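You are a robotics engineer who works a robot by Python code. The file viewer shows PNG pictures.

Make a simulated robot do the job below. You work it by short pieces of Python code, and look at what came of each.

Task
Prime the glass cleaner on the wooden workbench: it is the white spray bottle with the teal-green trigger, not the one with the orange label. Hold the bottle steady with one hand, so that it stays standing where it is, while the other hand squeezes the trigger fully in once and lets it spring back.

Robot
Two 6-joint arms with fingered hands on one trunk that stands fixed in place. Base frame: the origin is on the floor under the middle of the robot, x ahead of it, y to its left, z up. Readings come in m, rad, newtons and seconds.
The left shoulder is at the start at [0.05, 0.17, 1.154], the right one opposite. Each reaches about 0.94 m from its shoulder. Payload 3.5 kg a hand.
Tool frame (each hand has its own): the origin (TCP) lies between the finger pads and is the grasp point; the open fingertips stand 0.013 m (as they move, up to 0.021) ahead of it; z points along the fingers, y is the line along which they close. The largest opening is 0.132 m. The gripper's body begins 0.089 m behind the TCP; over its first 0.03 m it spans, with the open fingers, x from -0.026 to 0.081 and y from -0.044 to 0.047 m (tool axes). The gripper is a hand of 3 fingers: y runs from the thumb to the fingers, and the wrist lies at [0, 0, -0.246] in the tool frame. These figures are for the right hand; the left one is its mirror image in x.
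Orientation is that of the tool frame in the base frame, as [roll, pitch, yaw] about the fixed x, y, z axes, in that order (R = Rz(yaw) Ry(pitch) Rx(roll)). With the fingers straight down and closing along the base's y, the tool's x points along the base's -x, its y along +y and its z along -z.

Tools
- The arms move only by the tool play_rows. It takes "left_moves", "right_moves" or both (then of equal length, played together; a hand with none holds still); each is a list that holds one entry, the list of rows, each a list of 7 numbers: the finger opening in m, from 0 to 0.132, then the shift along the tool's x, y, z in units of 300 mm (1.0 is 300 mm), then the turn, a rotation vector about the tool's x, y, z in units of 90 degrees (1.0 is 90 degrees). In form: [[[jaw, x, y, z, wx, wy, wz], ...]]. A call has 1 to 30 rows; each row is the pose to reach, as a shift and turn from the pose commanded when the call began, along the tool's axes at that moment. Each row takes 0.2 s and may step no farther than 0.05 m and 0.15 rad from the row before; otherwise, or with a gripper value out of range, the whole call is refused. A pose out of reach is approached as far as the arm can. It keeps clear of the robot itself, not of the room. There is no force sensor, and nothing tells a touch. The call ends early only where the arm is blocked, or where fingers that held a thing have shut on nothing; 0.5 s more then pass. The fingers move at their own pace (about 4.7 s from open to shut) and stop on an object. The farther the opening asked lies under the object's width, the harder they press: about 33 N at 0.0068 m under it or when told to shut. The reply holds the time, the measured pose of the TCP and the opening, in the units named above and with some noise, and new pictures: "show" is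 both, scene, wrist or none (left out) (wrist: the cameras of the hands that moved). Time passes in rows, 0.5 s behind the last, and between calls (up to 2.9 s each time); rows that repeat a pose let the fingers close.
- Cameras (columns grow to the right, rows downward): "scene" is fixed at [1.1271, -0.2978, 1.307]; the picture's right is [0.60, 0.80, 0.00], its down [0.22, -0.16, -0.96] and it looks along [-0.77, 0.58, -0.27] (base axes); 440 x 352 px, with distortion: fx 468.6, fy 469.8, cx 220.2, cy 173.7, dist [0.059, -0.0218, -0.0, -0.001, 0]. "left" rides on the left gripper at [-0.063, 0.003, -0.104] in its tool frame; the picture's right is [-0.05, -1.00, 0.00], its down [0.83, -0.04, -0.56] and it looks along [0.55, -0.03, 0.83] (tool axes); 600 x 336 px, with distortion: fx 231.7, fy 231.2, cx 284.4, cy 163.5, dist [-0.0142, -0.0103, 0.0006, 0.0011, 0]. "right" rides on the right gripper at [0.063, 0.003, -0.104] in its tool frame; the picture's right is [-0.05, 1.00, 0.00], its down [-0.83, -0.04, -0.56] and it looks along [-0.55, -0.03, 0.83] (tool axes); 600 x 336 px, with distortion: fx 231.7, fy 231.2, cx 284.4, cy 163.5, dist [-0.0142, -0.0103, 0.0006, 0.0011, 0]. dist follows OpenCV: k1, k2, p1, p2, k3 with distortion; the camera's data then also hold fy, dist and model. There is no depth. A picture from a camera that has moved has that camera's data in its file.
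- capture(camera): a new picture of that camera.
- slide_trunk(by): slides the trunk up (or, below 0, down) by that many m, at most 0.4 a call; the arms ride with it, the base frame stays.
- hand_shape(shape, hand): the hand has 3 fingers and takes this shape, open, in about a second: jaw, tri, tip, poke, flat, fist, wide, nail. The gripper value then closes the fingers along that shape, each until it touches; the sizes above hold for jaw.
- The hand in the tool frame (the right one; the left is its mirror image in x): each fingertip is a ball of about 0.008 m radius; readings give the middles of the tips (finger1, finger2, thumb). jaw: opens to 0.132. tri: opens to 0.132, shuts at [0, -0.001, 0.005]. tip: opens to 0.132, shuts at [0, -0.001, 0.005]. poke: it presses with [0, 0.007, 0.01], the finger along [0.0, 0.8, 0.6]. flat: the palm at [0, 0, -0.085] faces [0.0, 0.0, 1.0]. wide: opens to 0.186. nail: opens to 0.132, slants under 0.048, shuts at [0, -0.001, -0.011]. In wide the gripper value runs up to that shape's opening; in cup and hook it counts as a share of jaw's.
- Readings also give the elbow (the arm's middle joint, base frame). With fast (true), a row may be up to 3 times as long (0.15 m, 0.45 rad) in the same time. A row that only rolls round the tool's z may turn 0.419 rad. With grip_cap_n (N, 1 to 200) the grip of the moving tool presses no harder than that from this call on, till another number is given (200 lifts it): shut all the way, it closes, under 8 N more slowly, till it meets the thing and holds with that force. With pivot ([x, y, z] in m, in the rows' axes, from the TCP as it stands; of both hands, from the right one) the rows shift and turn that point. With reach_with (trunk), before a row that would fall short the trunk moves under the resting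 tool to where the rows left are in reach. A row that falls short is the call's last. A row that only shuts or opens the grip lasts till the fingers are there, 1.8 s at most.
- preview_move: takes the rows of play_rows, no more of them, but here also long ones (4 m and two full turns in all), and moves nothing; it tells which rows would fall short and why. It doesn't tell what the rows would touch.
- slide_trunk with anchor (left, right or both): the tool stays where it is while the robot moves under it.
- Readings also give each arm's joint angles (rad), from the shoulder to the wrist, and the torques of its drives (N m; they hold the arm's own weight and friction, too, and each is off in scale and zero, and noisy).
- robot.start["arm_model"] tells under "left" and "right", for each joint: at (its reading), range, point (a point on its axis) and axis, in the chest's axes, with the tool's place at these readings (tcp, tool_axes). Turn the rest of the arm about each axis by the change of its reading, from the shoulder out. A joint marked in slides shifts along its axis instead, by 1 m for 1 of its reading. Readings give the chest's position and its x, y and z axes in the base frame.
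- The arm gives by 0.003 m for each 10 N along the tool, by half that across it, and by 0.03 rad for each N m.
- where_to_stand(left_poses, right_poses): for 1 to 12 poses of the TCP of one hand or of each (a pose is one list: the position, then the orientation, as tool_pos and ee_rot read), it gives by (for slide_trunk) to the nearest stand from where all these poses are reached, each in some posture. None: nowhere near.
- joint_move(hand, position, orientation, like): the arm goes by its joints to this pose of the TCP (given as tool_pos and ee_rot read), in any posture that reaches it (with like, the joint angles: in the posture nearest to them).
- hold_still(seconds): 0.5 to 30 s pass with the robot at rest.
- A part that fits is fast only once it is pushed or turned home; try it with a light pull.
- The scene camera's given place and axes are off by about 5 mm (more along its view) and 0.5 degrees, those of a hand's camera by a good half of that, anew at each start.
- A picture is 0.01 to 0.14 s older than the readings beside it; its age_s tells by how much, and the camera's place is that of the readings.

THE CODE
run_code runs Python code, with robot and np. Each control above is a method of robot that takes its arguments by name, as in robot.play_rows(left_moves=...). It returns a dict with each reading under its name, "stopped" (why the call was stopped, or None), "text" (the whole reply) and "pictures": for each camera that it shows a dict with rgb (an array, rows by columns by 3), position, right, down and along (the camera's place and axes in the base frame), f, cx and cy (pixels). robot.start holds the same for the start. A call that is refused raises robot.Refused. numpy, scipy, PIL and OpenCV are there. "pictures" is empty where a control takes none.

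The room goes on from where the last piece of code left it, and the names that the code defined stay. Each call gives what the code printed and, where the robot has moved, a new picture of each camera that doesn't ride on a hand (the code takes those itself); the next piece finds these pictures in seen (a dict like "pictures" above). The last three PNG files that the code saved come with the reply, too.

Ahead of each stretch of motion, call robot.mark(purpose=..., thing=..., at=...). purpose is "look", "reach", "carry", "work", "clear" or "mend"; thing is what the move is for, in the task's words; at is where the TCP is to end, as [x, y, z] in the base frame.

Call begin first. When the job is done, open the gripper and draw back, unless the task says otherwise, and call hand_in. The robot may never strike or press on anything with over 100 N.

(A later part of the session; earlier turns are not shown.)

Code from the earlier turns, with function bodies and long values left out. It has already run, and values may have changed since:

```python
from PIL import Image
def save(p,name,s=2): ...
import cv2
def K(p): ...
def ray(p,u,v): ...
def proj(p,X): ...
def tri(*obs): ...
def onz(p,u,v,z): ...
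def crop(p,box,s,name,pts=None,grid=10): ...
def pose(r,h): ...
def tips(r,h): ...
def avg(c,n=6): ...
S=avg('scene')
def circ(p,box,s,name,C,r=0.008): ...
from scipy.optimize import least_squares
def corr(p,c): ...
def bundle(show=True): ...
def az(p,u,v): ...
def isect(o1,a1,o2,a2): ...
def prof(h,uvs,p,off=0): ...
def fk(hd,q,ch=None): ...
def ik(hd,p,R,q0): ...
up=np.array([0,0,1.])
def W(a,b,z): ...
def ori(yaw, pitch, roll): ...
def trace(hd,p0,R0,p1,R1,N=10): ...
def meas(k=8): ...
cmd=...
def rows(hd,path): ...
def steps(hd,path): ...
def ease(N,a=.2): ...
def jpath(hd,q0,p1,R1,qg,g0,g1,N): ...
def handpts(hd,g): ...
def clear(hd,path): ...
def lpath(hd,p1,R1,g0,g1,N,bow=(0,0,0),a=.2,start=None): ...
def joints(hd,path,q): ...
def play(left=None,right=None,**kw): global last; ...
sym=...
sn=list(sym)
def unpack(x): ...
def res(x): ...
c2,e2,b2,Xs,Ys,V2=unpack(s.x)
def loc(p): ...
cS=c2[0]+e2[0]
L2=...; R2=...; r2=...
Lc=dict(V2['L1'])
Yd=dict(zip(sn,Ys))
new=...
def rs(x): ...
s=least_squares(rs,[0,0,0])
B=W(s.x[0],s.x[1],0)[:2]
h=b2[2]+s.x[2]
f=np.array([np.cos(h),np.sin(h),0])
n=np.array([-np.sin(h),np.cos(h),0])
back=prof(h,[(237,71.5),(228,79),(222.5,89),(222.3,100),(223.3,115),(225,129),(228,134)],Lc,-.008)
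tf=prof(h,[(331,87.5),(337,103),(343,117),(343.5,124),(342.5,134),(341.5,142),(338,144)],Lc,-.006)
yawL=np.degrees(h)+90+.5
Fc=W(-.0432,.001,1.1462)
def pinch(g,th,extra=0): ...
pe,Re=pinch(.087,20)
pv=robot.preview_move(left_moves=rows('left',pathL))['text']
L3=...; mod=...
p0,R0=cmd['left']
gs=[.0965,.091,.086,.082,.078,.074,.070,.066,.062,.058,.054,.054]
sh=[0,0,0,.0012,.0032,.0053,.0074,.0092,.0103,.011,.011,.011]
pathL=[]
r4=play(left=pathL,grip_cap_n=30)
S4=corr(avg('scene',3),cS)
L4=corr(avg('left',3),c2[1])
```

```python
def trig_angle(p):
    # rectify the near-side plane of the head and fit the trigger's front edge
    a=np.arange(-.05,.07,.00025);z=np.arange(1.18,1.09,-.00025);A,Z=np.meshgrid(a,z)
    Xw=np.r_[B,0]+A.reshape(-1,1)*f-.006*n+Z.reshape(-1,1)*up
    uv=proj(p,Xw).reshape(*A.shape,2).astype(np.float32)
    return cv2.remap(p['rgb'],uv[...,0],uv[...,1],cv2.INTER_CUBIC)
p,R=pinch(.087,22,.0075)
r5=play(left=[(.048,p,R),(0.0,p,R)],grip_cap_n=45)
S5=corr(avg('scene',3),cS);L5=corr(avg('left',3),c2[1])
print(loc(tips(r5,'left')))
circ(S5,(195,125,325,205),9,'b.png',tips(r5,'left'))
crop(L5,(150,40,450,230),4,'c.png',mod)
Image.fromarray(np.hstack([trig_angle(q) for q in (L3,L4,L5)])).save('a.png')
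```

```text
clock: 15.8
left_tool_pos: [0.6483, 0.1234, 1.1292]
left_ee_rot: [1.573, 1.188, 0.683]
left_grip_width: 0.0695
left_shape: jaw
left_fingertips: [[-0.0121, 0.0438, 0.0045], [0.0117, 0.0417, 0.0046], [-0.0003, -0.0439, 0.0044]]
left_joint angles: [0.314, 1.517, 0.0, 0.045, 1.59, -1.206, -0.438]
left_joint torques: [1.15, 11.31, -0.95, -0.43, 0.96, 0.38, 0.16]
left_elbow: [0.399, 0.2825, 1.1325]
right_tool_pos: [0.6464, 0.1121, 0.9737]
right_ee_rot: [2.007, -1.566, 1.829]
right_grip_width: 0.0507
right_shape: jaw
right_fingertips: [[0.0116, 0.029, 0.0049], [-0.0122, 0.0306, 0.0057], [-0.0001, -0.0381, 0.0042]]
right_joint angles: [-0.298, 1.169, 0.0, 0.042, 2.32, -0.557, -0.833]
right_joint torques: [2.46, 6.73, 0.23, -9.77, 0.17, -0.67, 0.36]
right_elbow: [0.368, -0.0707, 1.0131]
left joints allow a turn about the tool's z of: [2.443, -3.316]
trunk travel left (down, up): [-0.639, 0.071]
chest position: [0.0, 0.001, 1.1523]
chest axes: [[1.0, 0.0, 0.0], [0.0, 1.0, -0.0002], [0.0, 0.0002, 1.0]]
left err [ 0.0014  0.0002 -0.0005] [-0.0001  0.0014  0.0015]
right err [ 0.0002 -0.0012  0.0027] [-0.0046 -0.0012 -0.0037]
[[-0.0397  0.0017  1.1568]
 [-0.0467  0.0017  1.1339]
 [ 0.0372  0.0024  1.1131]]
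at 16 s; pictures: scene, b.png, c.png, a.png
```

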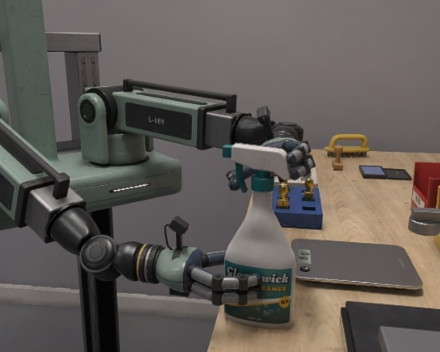

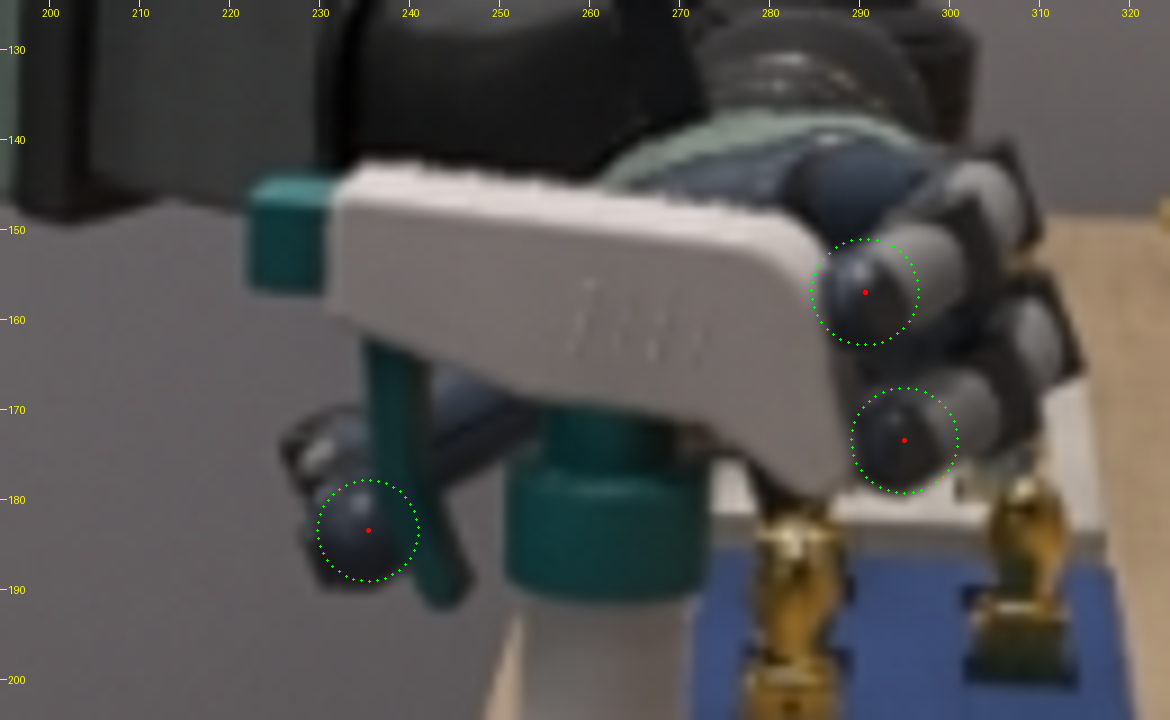

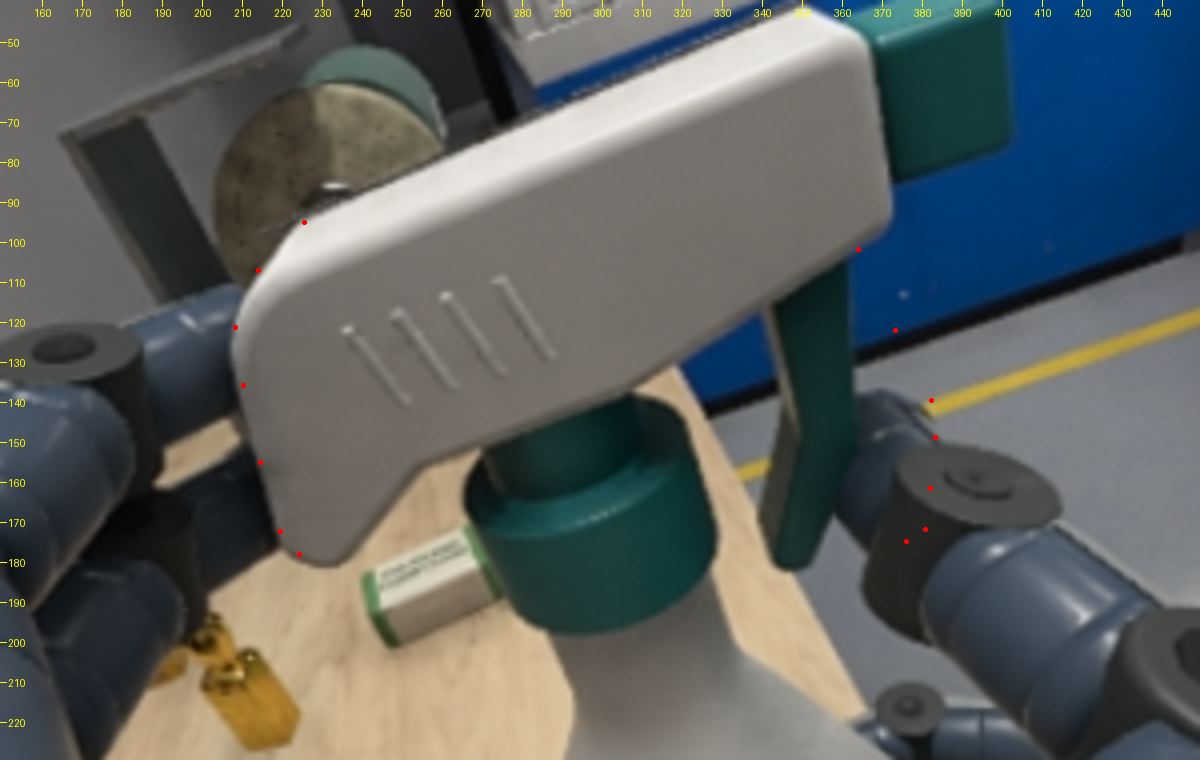

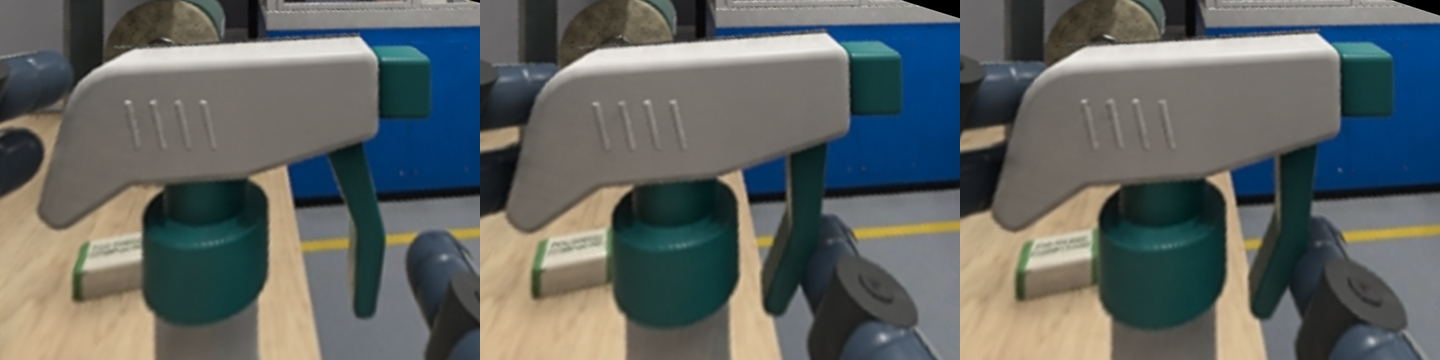

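```python
gs=[.068,.072,.076,.080,.084,.089,.094,.099,.104]
sh=[.0075,.006,.0045,.003,.001,0,0,0,0]
pathL=[(g,*pinch(.087,20+2*d/.0075,d)) for g,d in zip(gs,sh)]
back_=lpath('left',W(.007,-.062,1.13),ori(-49,0,18),.108,.112,7,a=.35,start=pathL[-1][1:])
back_=[(.11,p,R) for _,p,R in back_]
pathL+=back_
pv=robot.preview_move(left_moves=rows('left',pathL))['text'];print(pv)
if pv.startswith('every row'):
    robot.mark(purpose='clear',thing='trigger of the glass cleaner',at=[float(x) for x in pathL[-1][1]])
    r6=play(left=pathL)
    S6=corr(avg('scene',3),cS);L6=corr(avg('left',3),c2[1]);R6=corr(avg('right',3),c2[2])
    save(L6,'a.png');crop(S6,(195,125,325,205),9,'b.png');save(R6,'c.png')
```

```text
every row is in reach
left fingertips at the last pose, as now bent (base frame): [[0.635, 0.184, 1.154], [0.639, 0.188, 1.131], [0.574, 0.132, 1.116]]
clock: 20.1
left_tool_pos: [0.6015, 0.1627, 1.1287]
left_ee_rot: [1.564, 1.258, 0.71]
left_grip_width: 0.1097
left_shape: jaw
left_fingertips: [[-0.0121, 0.0625, 0.0057], [0.0128, 0.0622, 0.0053], [-0.0002, -0.0636, 0.005]]
left_joint angles: [0.429, 1.513, 0.0, 0.01, 1.588, -1.286, -0.374]
left_joint torques: [0.98, 10.06, -1.04, -1.47, 0.75, -0.23, 0.16]
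left_elbow: [0.3525, 0.3051, 1.1303]
right_tool_pos: [0.6442, 0.1141, 0.9721]
right_ee_rot: [2.006, -1.567, 1.834]
right_grip_width: 0.0507
right_shape: jaw
right_fingertips: [[0.0116, 0.029, 0.0049], [-0.0122, 0.0306, 0.0057], [-0.0001, -0.0381, 0.0042]]
right_joint angles: [-0.298, 1.169, 0.0, 0.042, 2.318, -0.557, -0.833]
right_joint torques: [0.8, 7.62, 0.32, -8.99, 0.17, -0.95, 0.37]
right_elbow: [0.368, -0.0707, 1.0131]
left joints allow a turn about the tool's z of: [2.618, -3.316]
trunk travel left (down, up): [-0.639, 0.071]
chest position: [0.0, 0.001, 1.1523]
chest axes: [[1.0, 0.0, 0.0], [0.0, 1.0, -0.0003], [0.0, 0.0003, 1.0]]
left err [-0.0015 -0.0008 -0.0013] [-0.0025 -0.0003  0.0009]
right err [-0.002   0.0008  0.0011] [-0.0037 -0.001   0.0003]
at 20 s; pictures: scene, a.png, b.png, c.png
```

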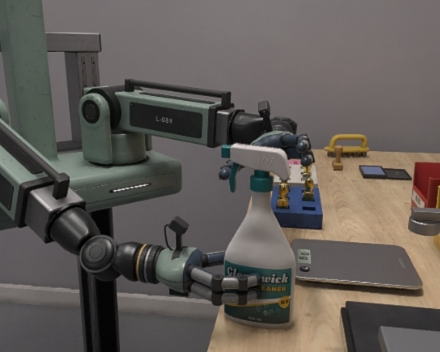

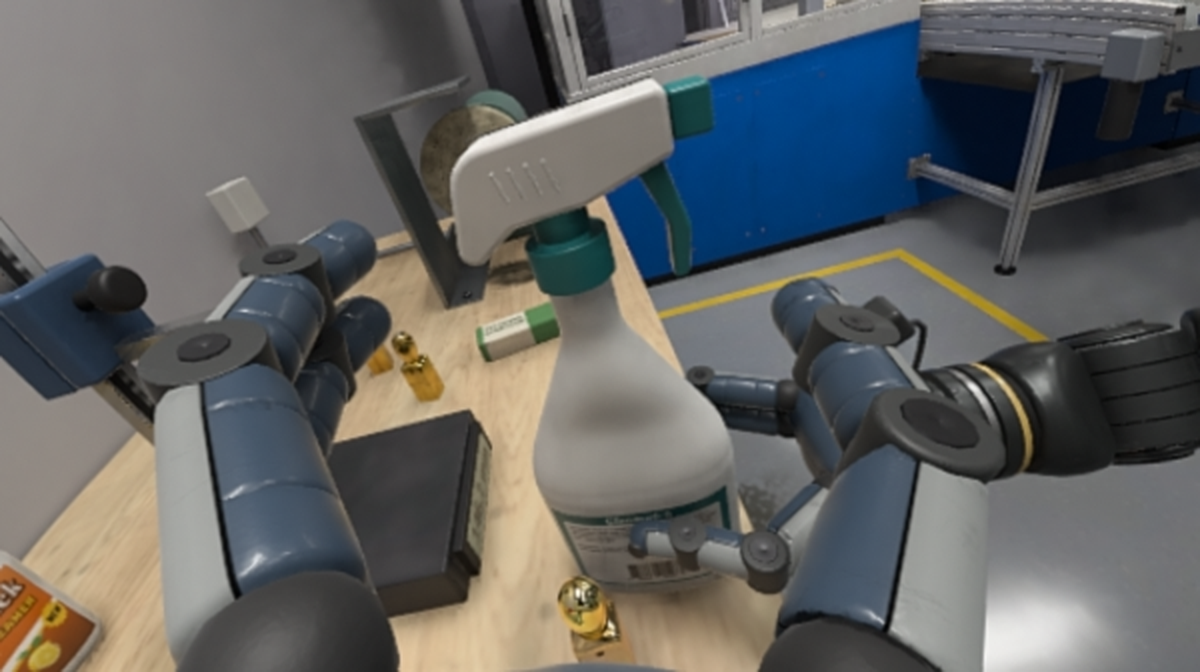

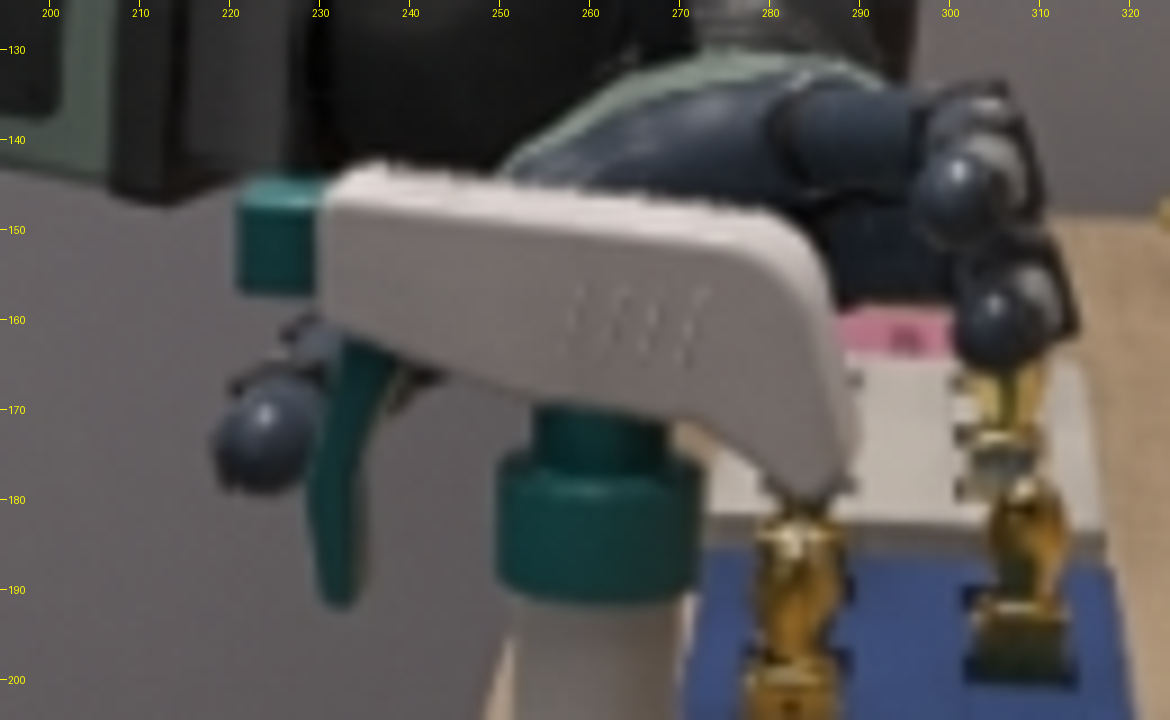

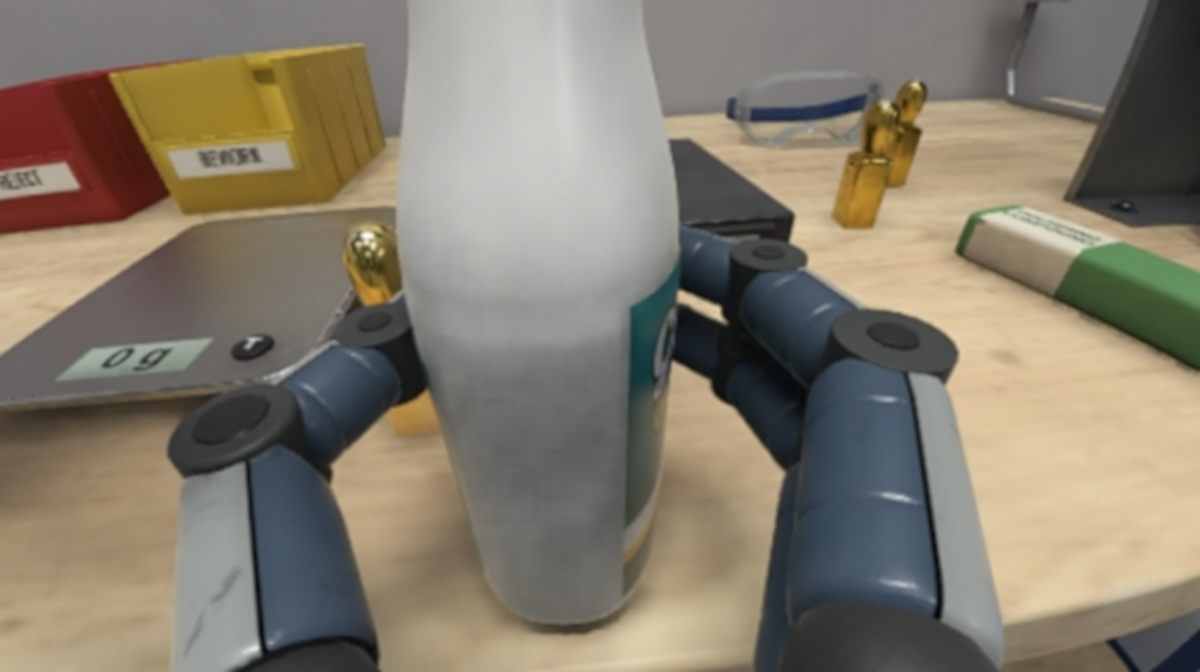

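```python
from scipy.interpolate import CubicSpline
p0,R0=cmd['right']
way=np.array([p0,p0+.04*f-.002*n,p0+.078*f+.002*n,[.578,.012,.975],[.585,-.05,.98]])
u=np.r_[0,np.cumsum(np.linalg.norm(np.diff(way,axis=0),axis=1))];u/=u[-1]
cs=CubicSpline(u,way,bc_type='natural')
pathR=[(.086,p0,R0)]*7+[(np.interp(s,[0,.2,1],[.086,.094,.132]),cs(s),ori(np.interp(s,u,[40,45,52,56,58]),0,180)) for s in ease(13,.25)]
pathL=lpath('left',np.array([.582,.24,1.15]),ori(-52,0,18),.11,.132,8,a=.35);pathL+=[pathL[-1]]*(len(pathR)-len(pathL))
pathR=[(min(g,.132),p,R) for g,p,R in pathR];pathL=[(min(g,.132),p,R) for g,p,R in pathL]
tt=np.linspace(0,6.28,80);ell=np.stack([.054*np.sign(np.cos(tt))*abs(np.cos(tt))**.75,.03*np.sign(np.sin(tt))*abs(np.sin(tt))**.75],1)
cl=[]
for g,p,R in pathR[6:]:
    t=loc(p+np.array([[0,g/2+.008,.005],[0,-g/2-.009,.004]])@R.T)
    cl.append(np.linalg.norm(t[:,None,:2]-ell[None],axis=2).min()-.008)
print(np.array(cl))
pv=robot.preview_move(left_moves=rows('left',pathL),right_moves=rows('right',pathR))['text'];print(pv)
if pv.startswith('every row') and min(cl)>.006:
    robot.mark(purpose='clear',thing='glass cleaner bottle',at=[float(x) for x in pathR[-1][1]])
    r7=play(pathL,pathR)
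    S7=corr(avg('scene',3),cS);L7=corr(avg('left',3),c2[1]);R7=corr(avg('right',3),c2[2])
    save(L7,'a.png');save(R7,'b.png')
    Image.fromarray(np.hstack([S['rgb'][120:,190:],S7['rgb'][120:,190:]])).resize((1500,696),Image.LANCZOS).save('c.png')
```

```text
[0.0105 0.0105 0.0123 0.0168 0.0228 0.0307 0.0446 0.0635 0.075  0.0859 0.0974 0.1066 0.1125 0.1145]
every row is in reach
left fingertips at the last pose, as now bent (base frame): [[0.629, 0.269, 1.18], [0.635, 0.273, 1.157], [0.537, 0.198, 1.13]]
right fingertips at the last pose, as now bent (base frame): [[0.612, -0.062, 0.993], [0.613, -0.062, 0.969], [0.555, -0.027, 0.981]]
clock: 24.6
left_tool_pos: [0.5827, 0.2397, 1.1492]
left_ee_rot: [1.567, 1.259, 0.666]
left_grip_width: 0.1317
left_shape: jaw
left_fingertips: [[-0.0118, 0.0741, 0.0058], [0.0123, 0.0744, 0.0051], [0.0009, -0.0751, 0.004]]
left_joint angles: [0.606, 1.56, 0.0, 0.042, 1.571, -1.508, -0.323]
left_joint torques: [0.67, 10.38, -1.13, -0.72, 0.79, -0.04, 0.25]
left_elbow: [0.3477, 0.3779, 1.1484]
right_tool_pos: [0.5853, -0.0515, 0.9804]
right_ee_rot: [-2.91, -1.57, 0.778]
right_grip_width: 0.1317
right_shape: jaw
right_fingertips: [[0.0117, 0.0739, 0.0049], [-0.0126, 0.0727, 0.005], [0.0001, -0.0755, 0.0042]]
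right_joint angles: [0.218, 1.178, 0.0, 0.03, 1.703, -1.255, -0.412]
right_joint torques: [1.99, 7.97, 0.3, -8.86, 0.72, -0.63, 0.37]
right_elbow: [0.3649, -0.2402, 1.0188]
left joints allow a turn about the tool's z of: [2.618, -3.316]
right joints allow a turn about the tool's z of: [3.316, -2.443]
trunk travel left (down, up): [-0.639, 0.071]
chest position: [-0.0001, 0.0009, 1.1523]
chest axes: [[1.0, 0.0, 0.0], [0.0, 1.0, -0.0002], [0.0, 0.0002, 1.0]]
left err [ 0.0007 -0.0003 -0.0008] [-0.0024  0.0011  0.0064]
right err [ 0.0003 -0.0015  0.0004] [-0.0006  0.0006 -0.0027]
at 25 s; pictures: scene, a.png, b.png, c.png
```

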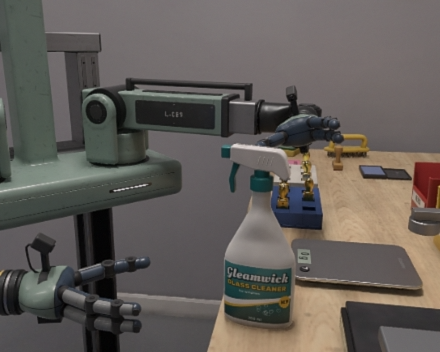

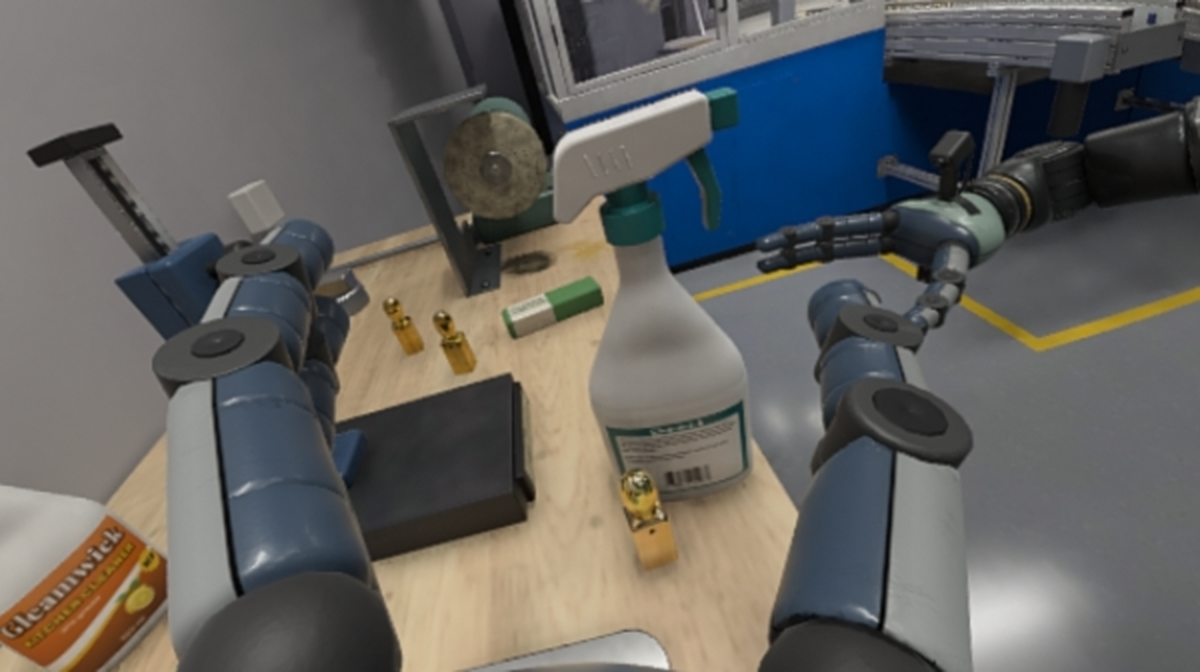

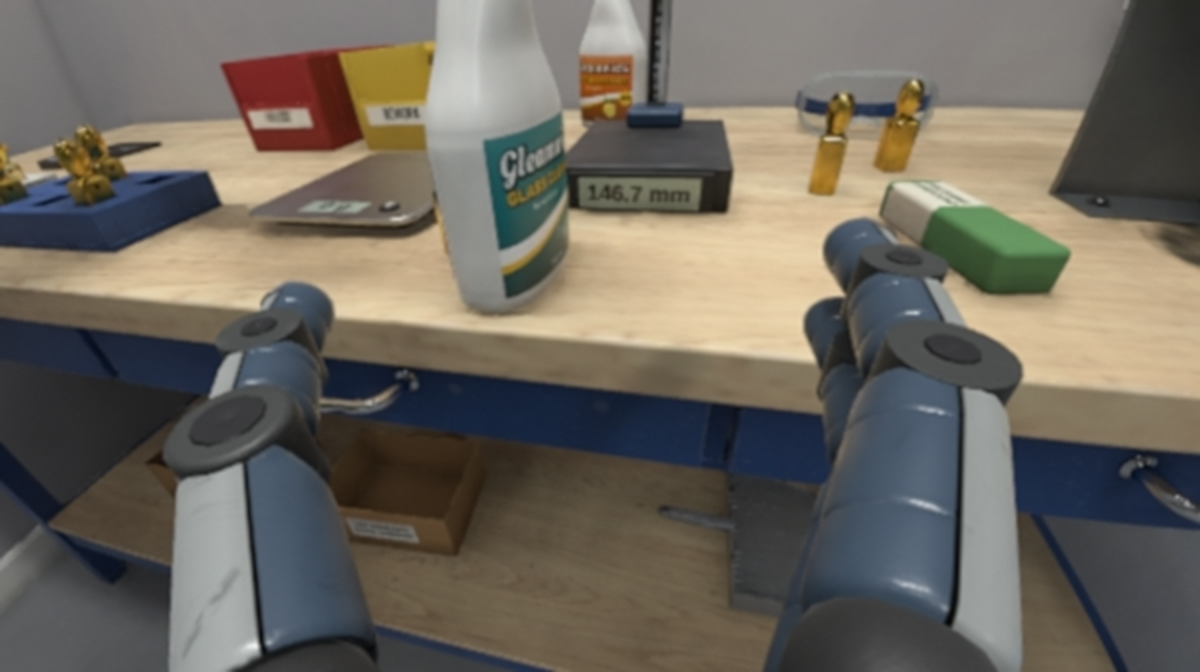

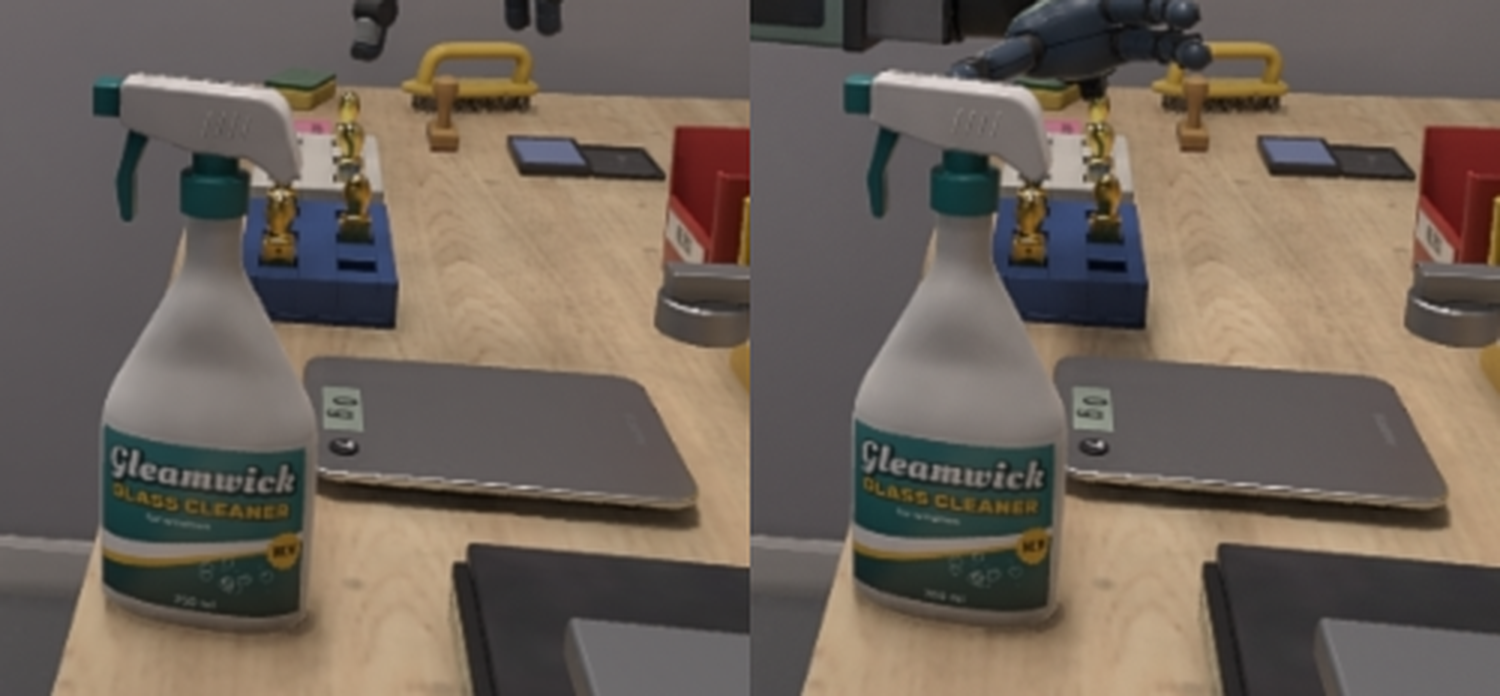

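Request:
hand_in()

```text
Handed in.
```

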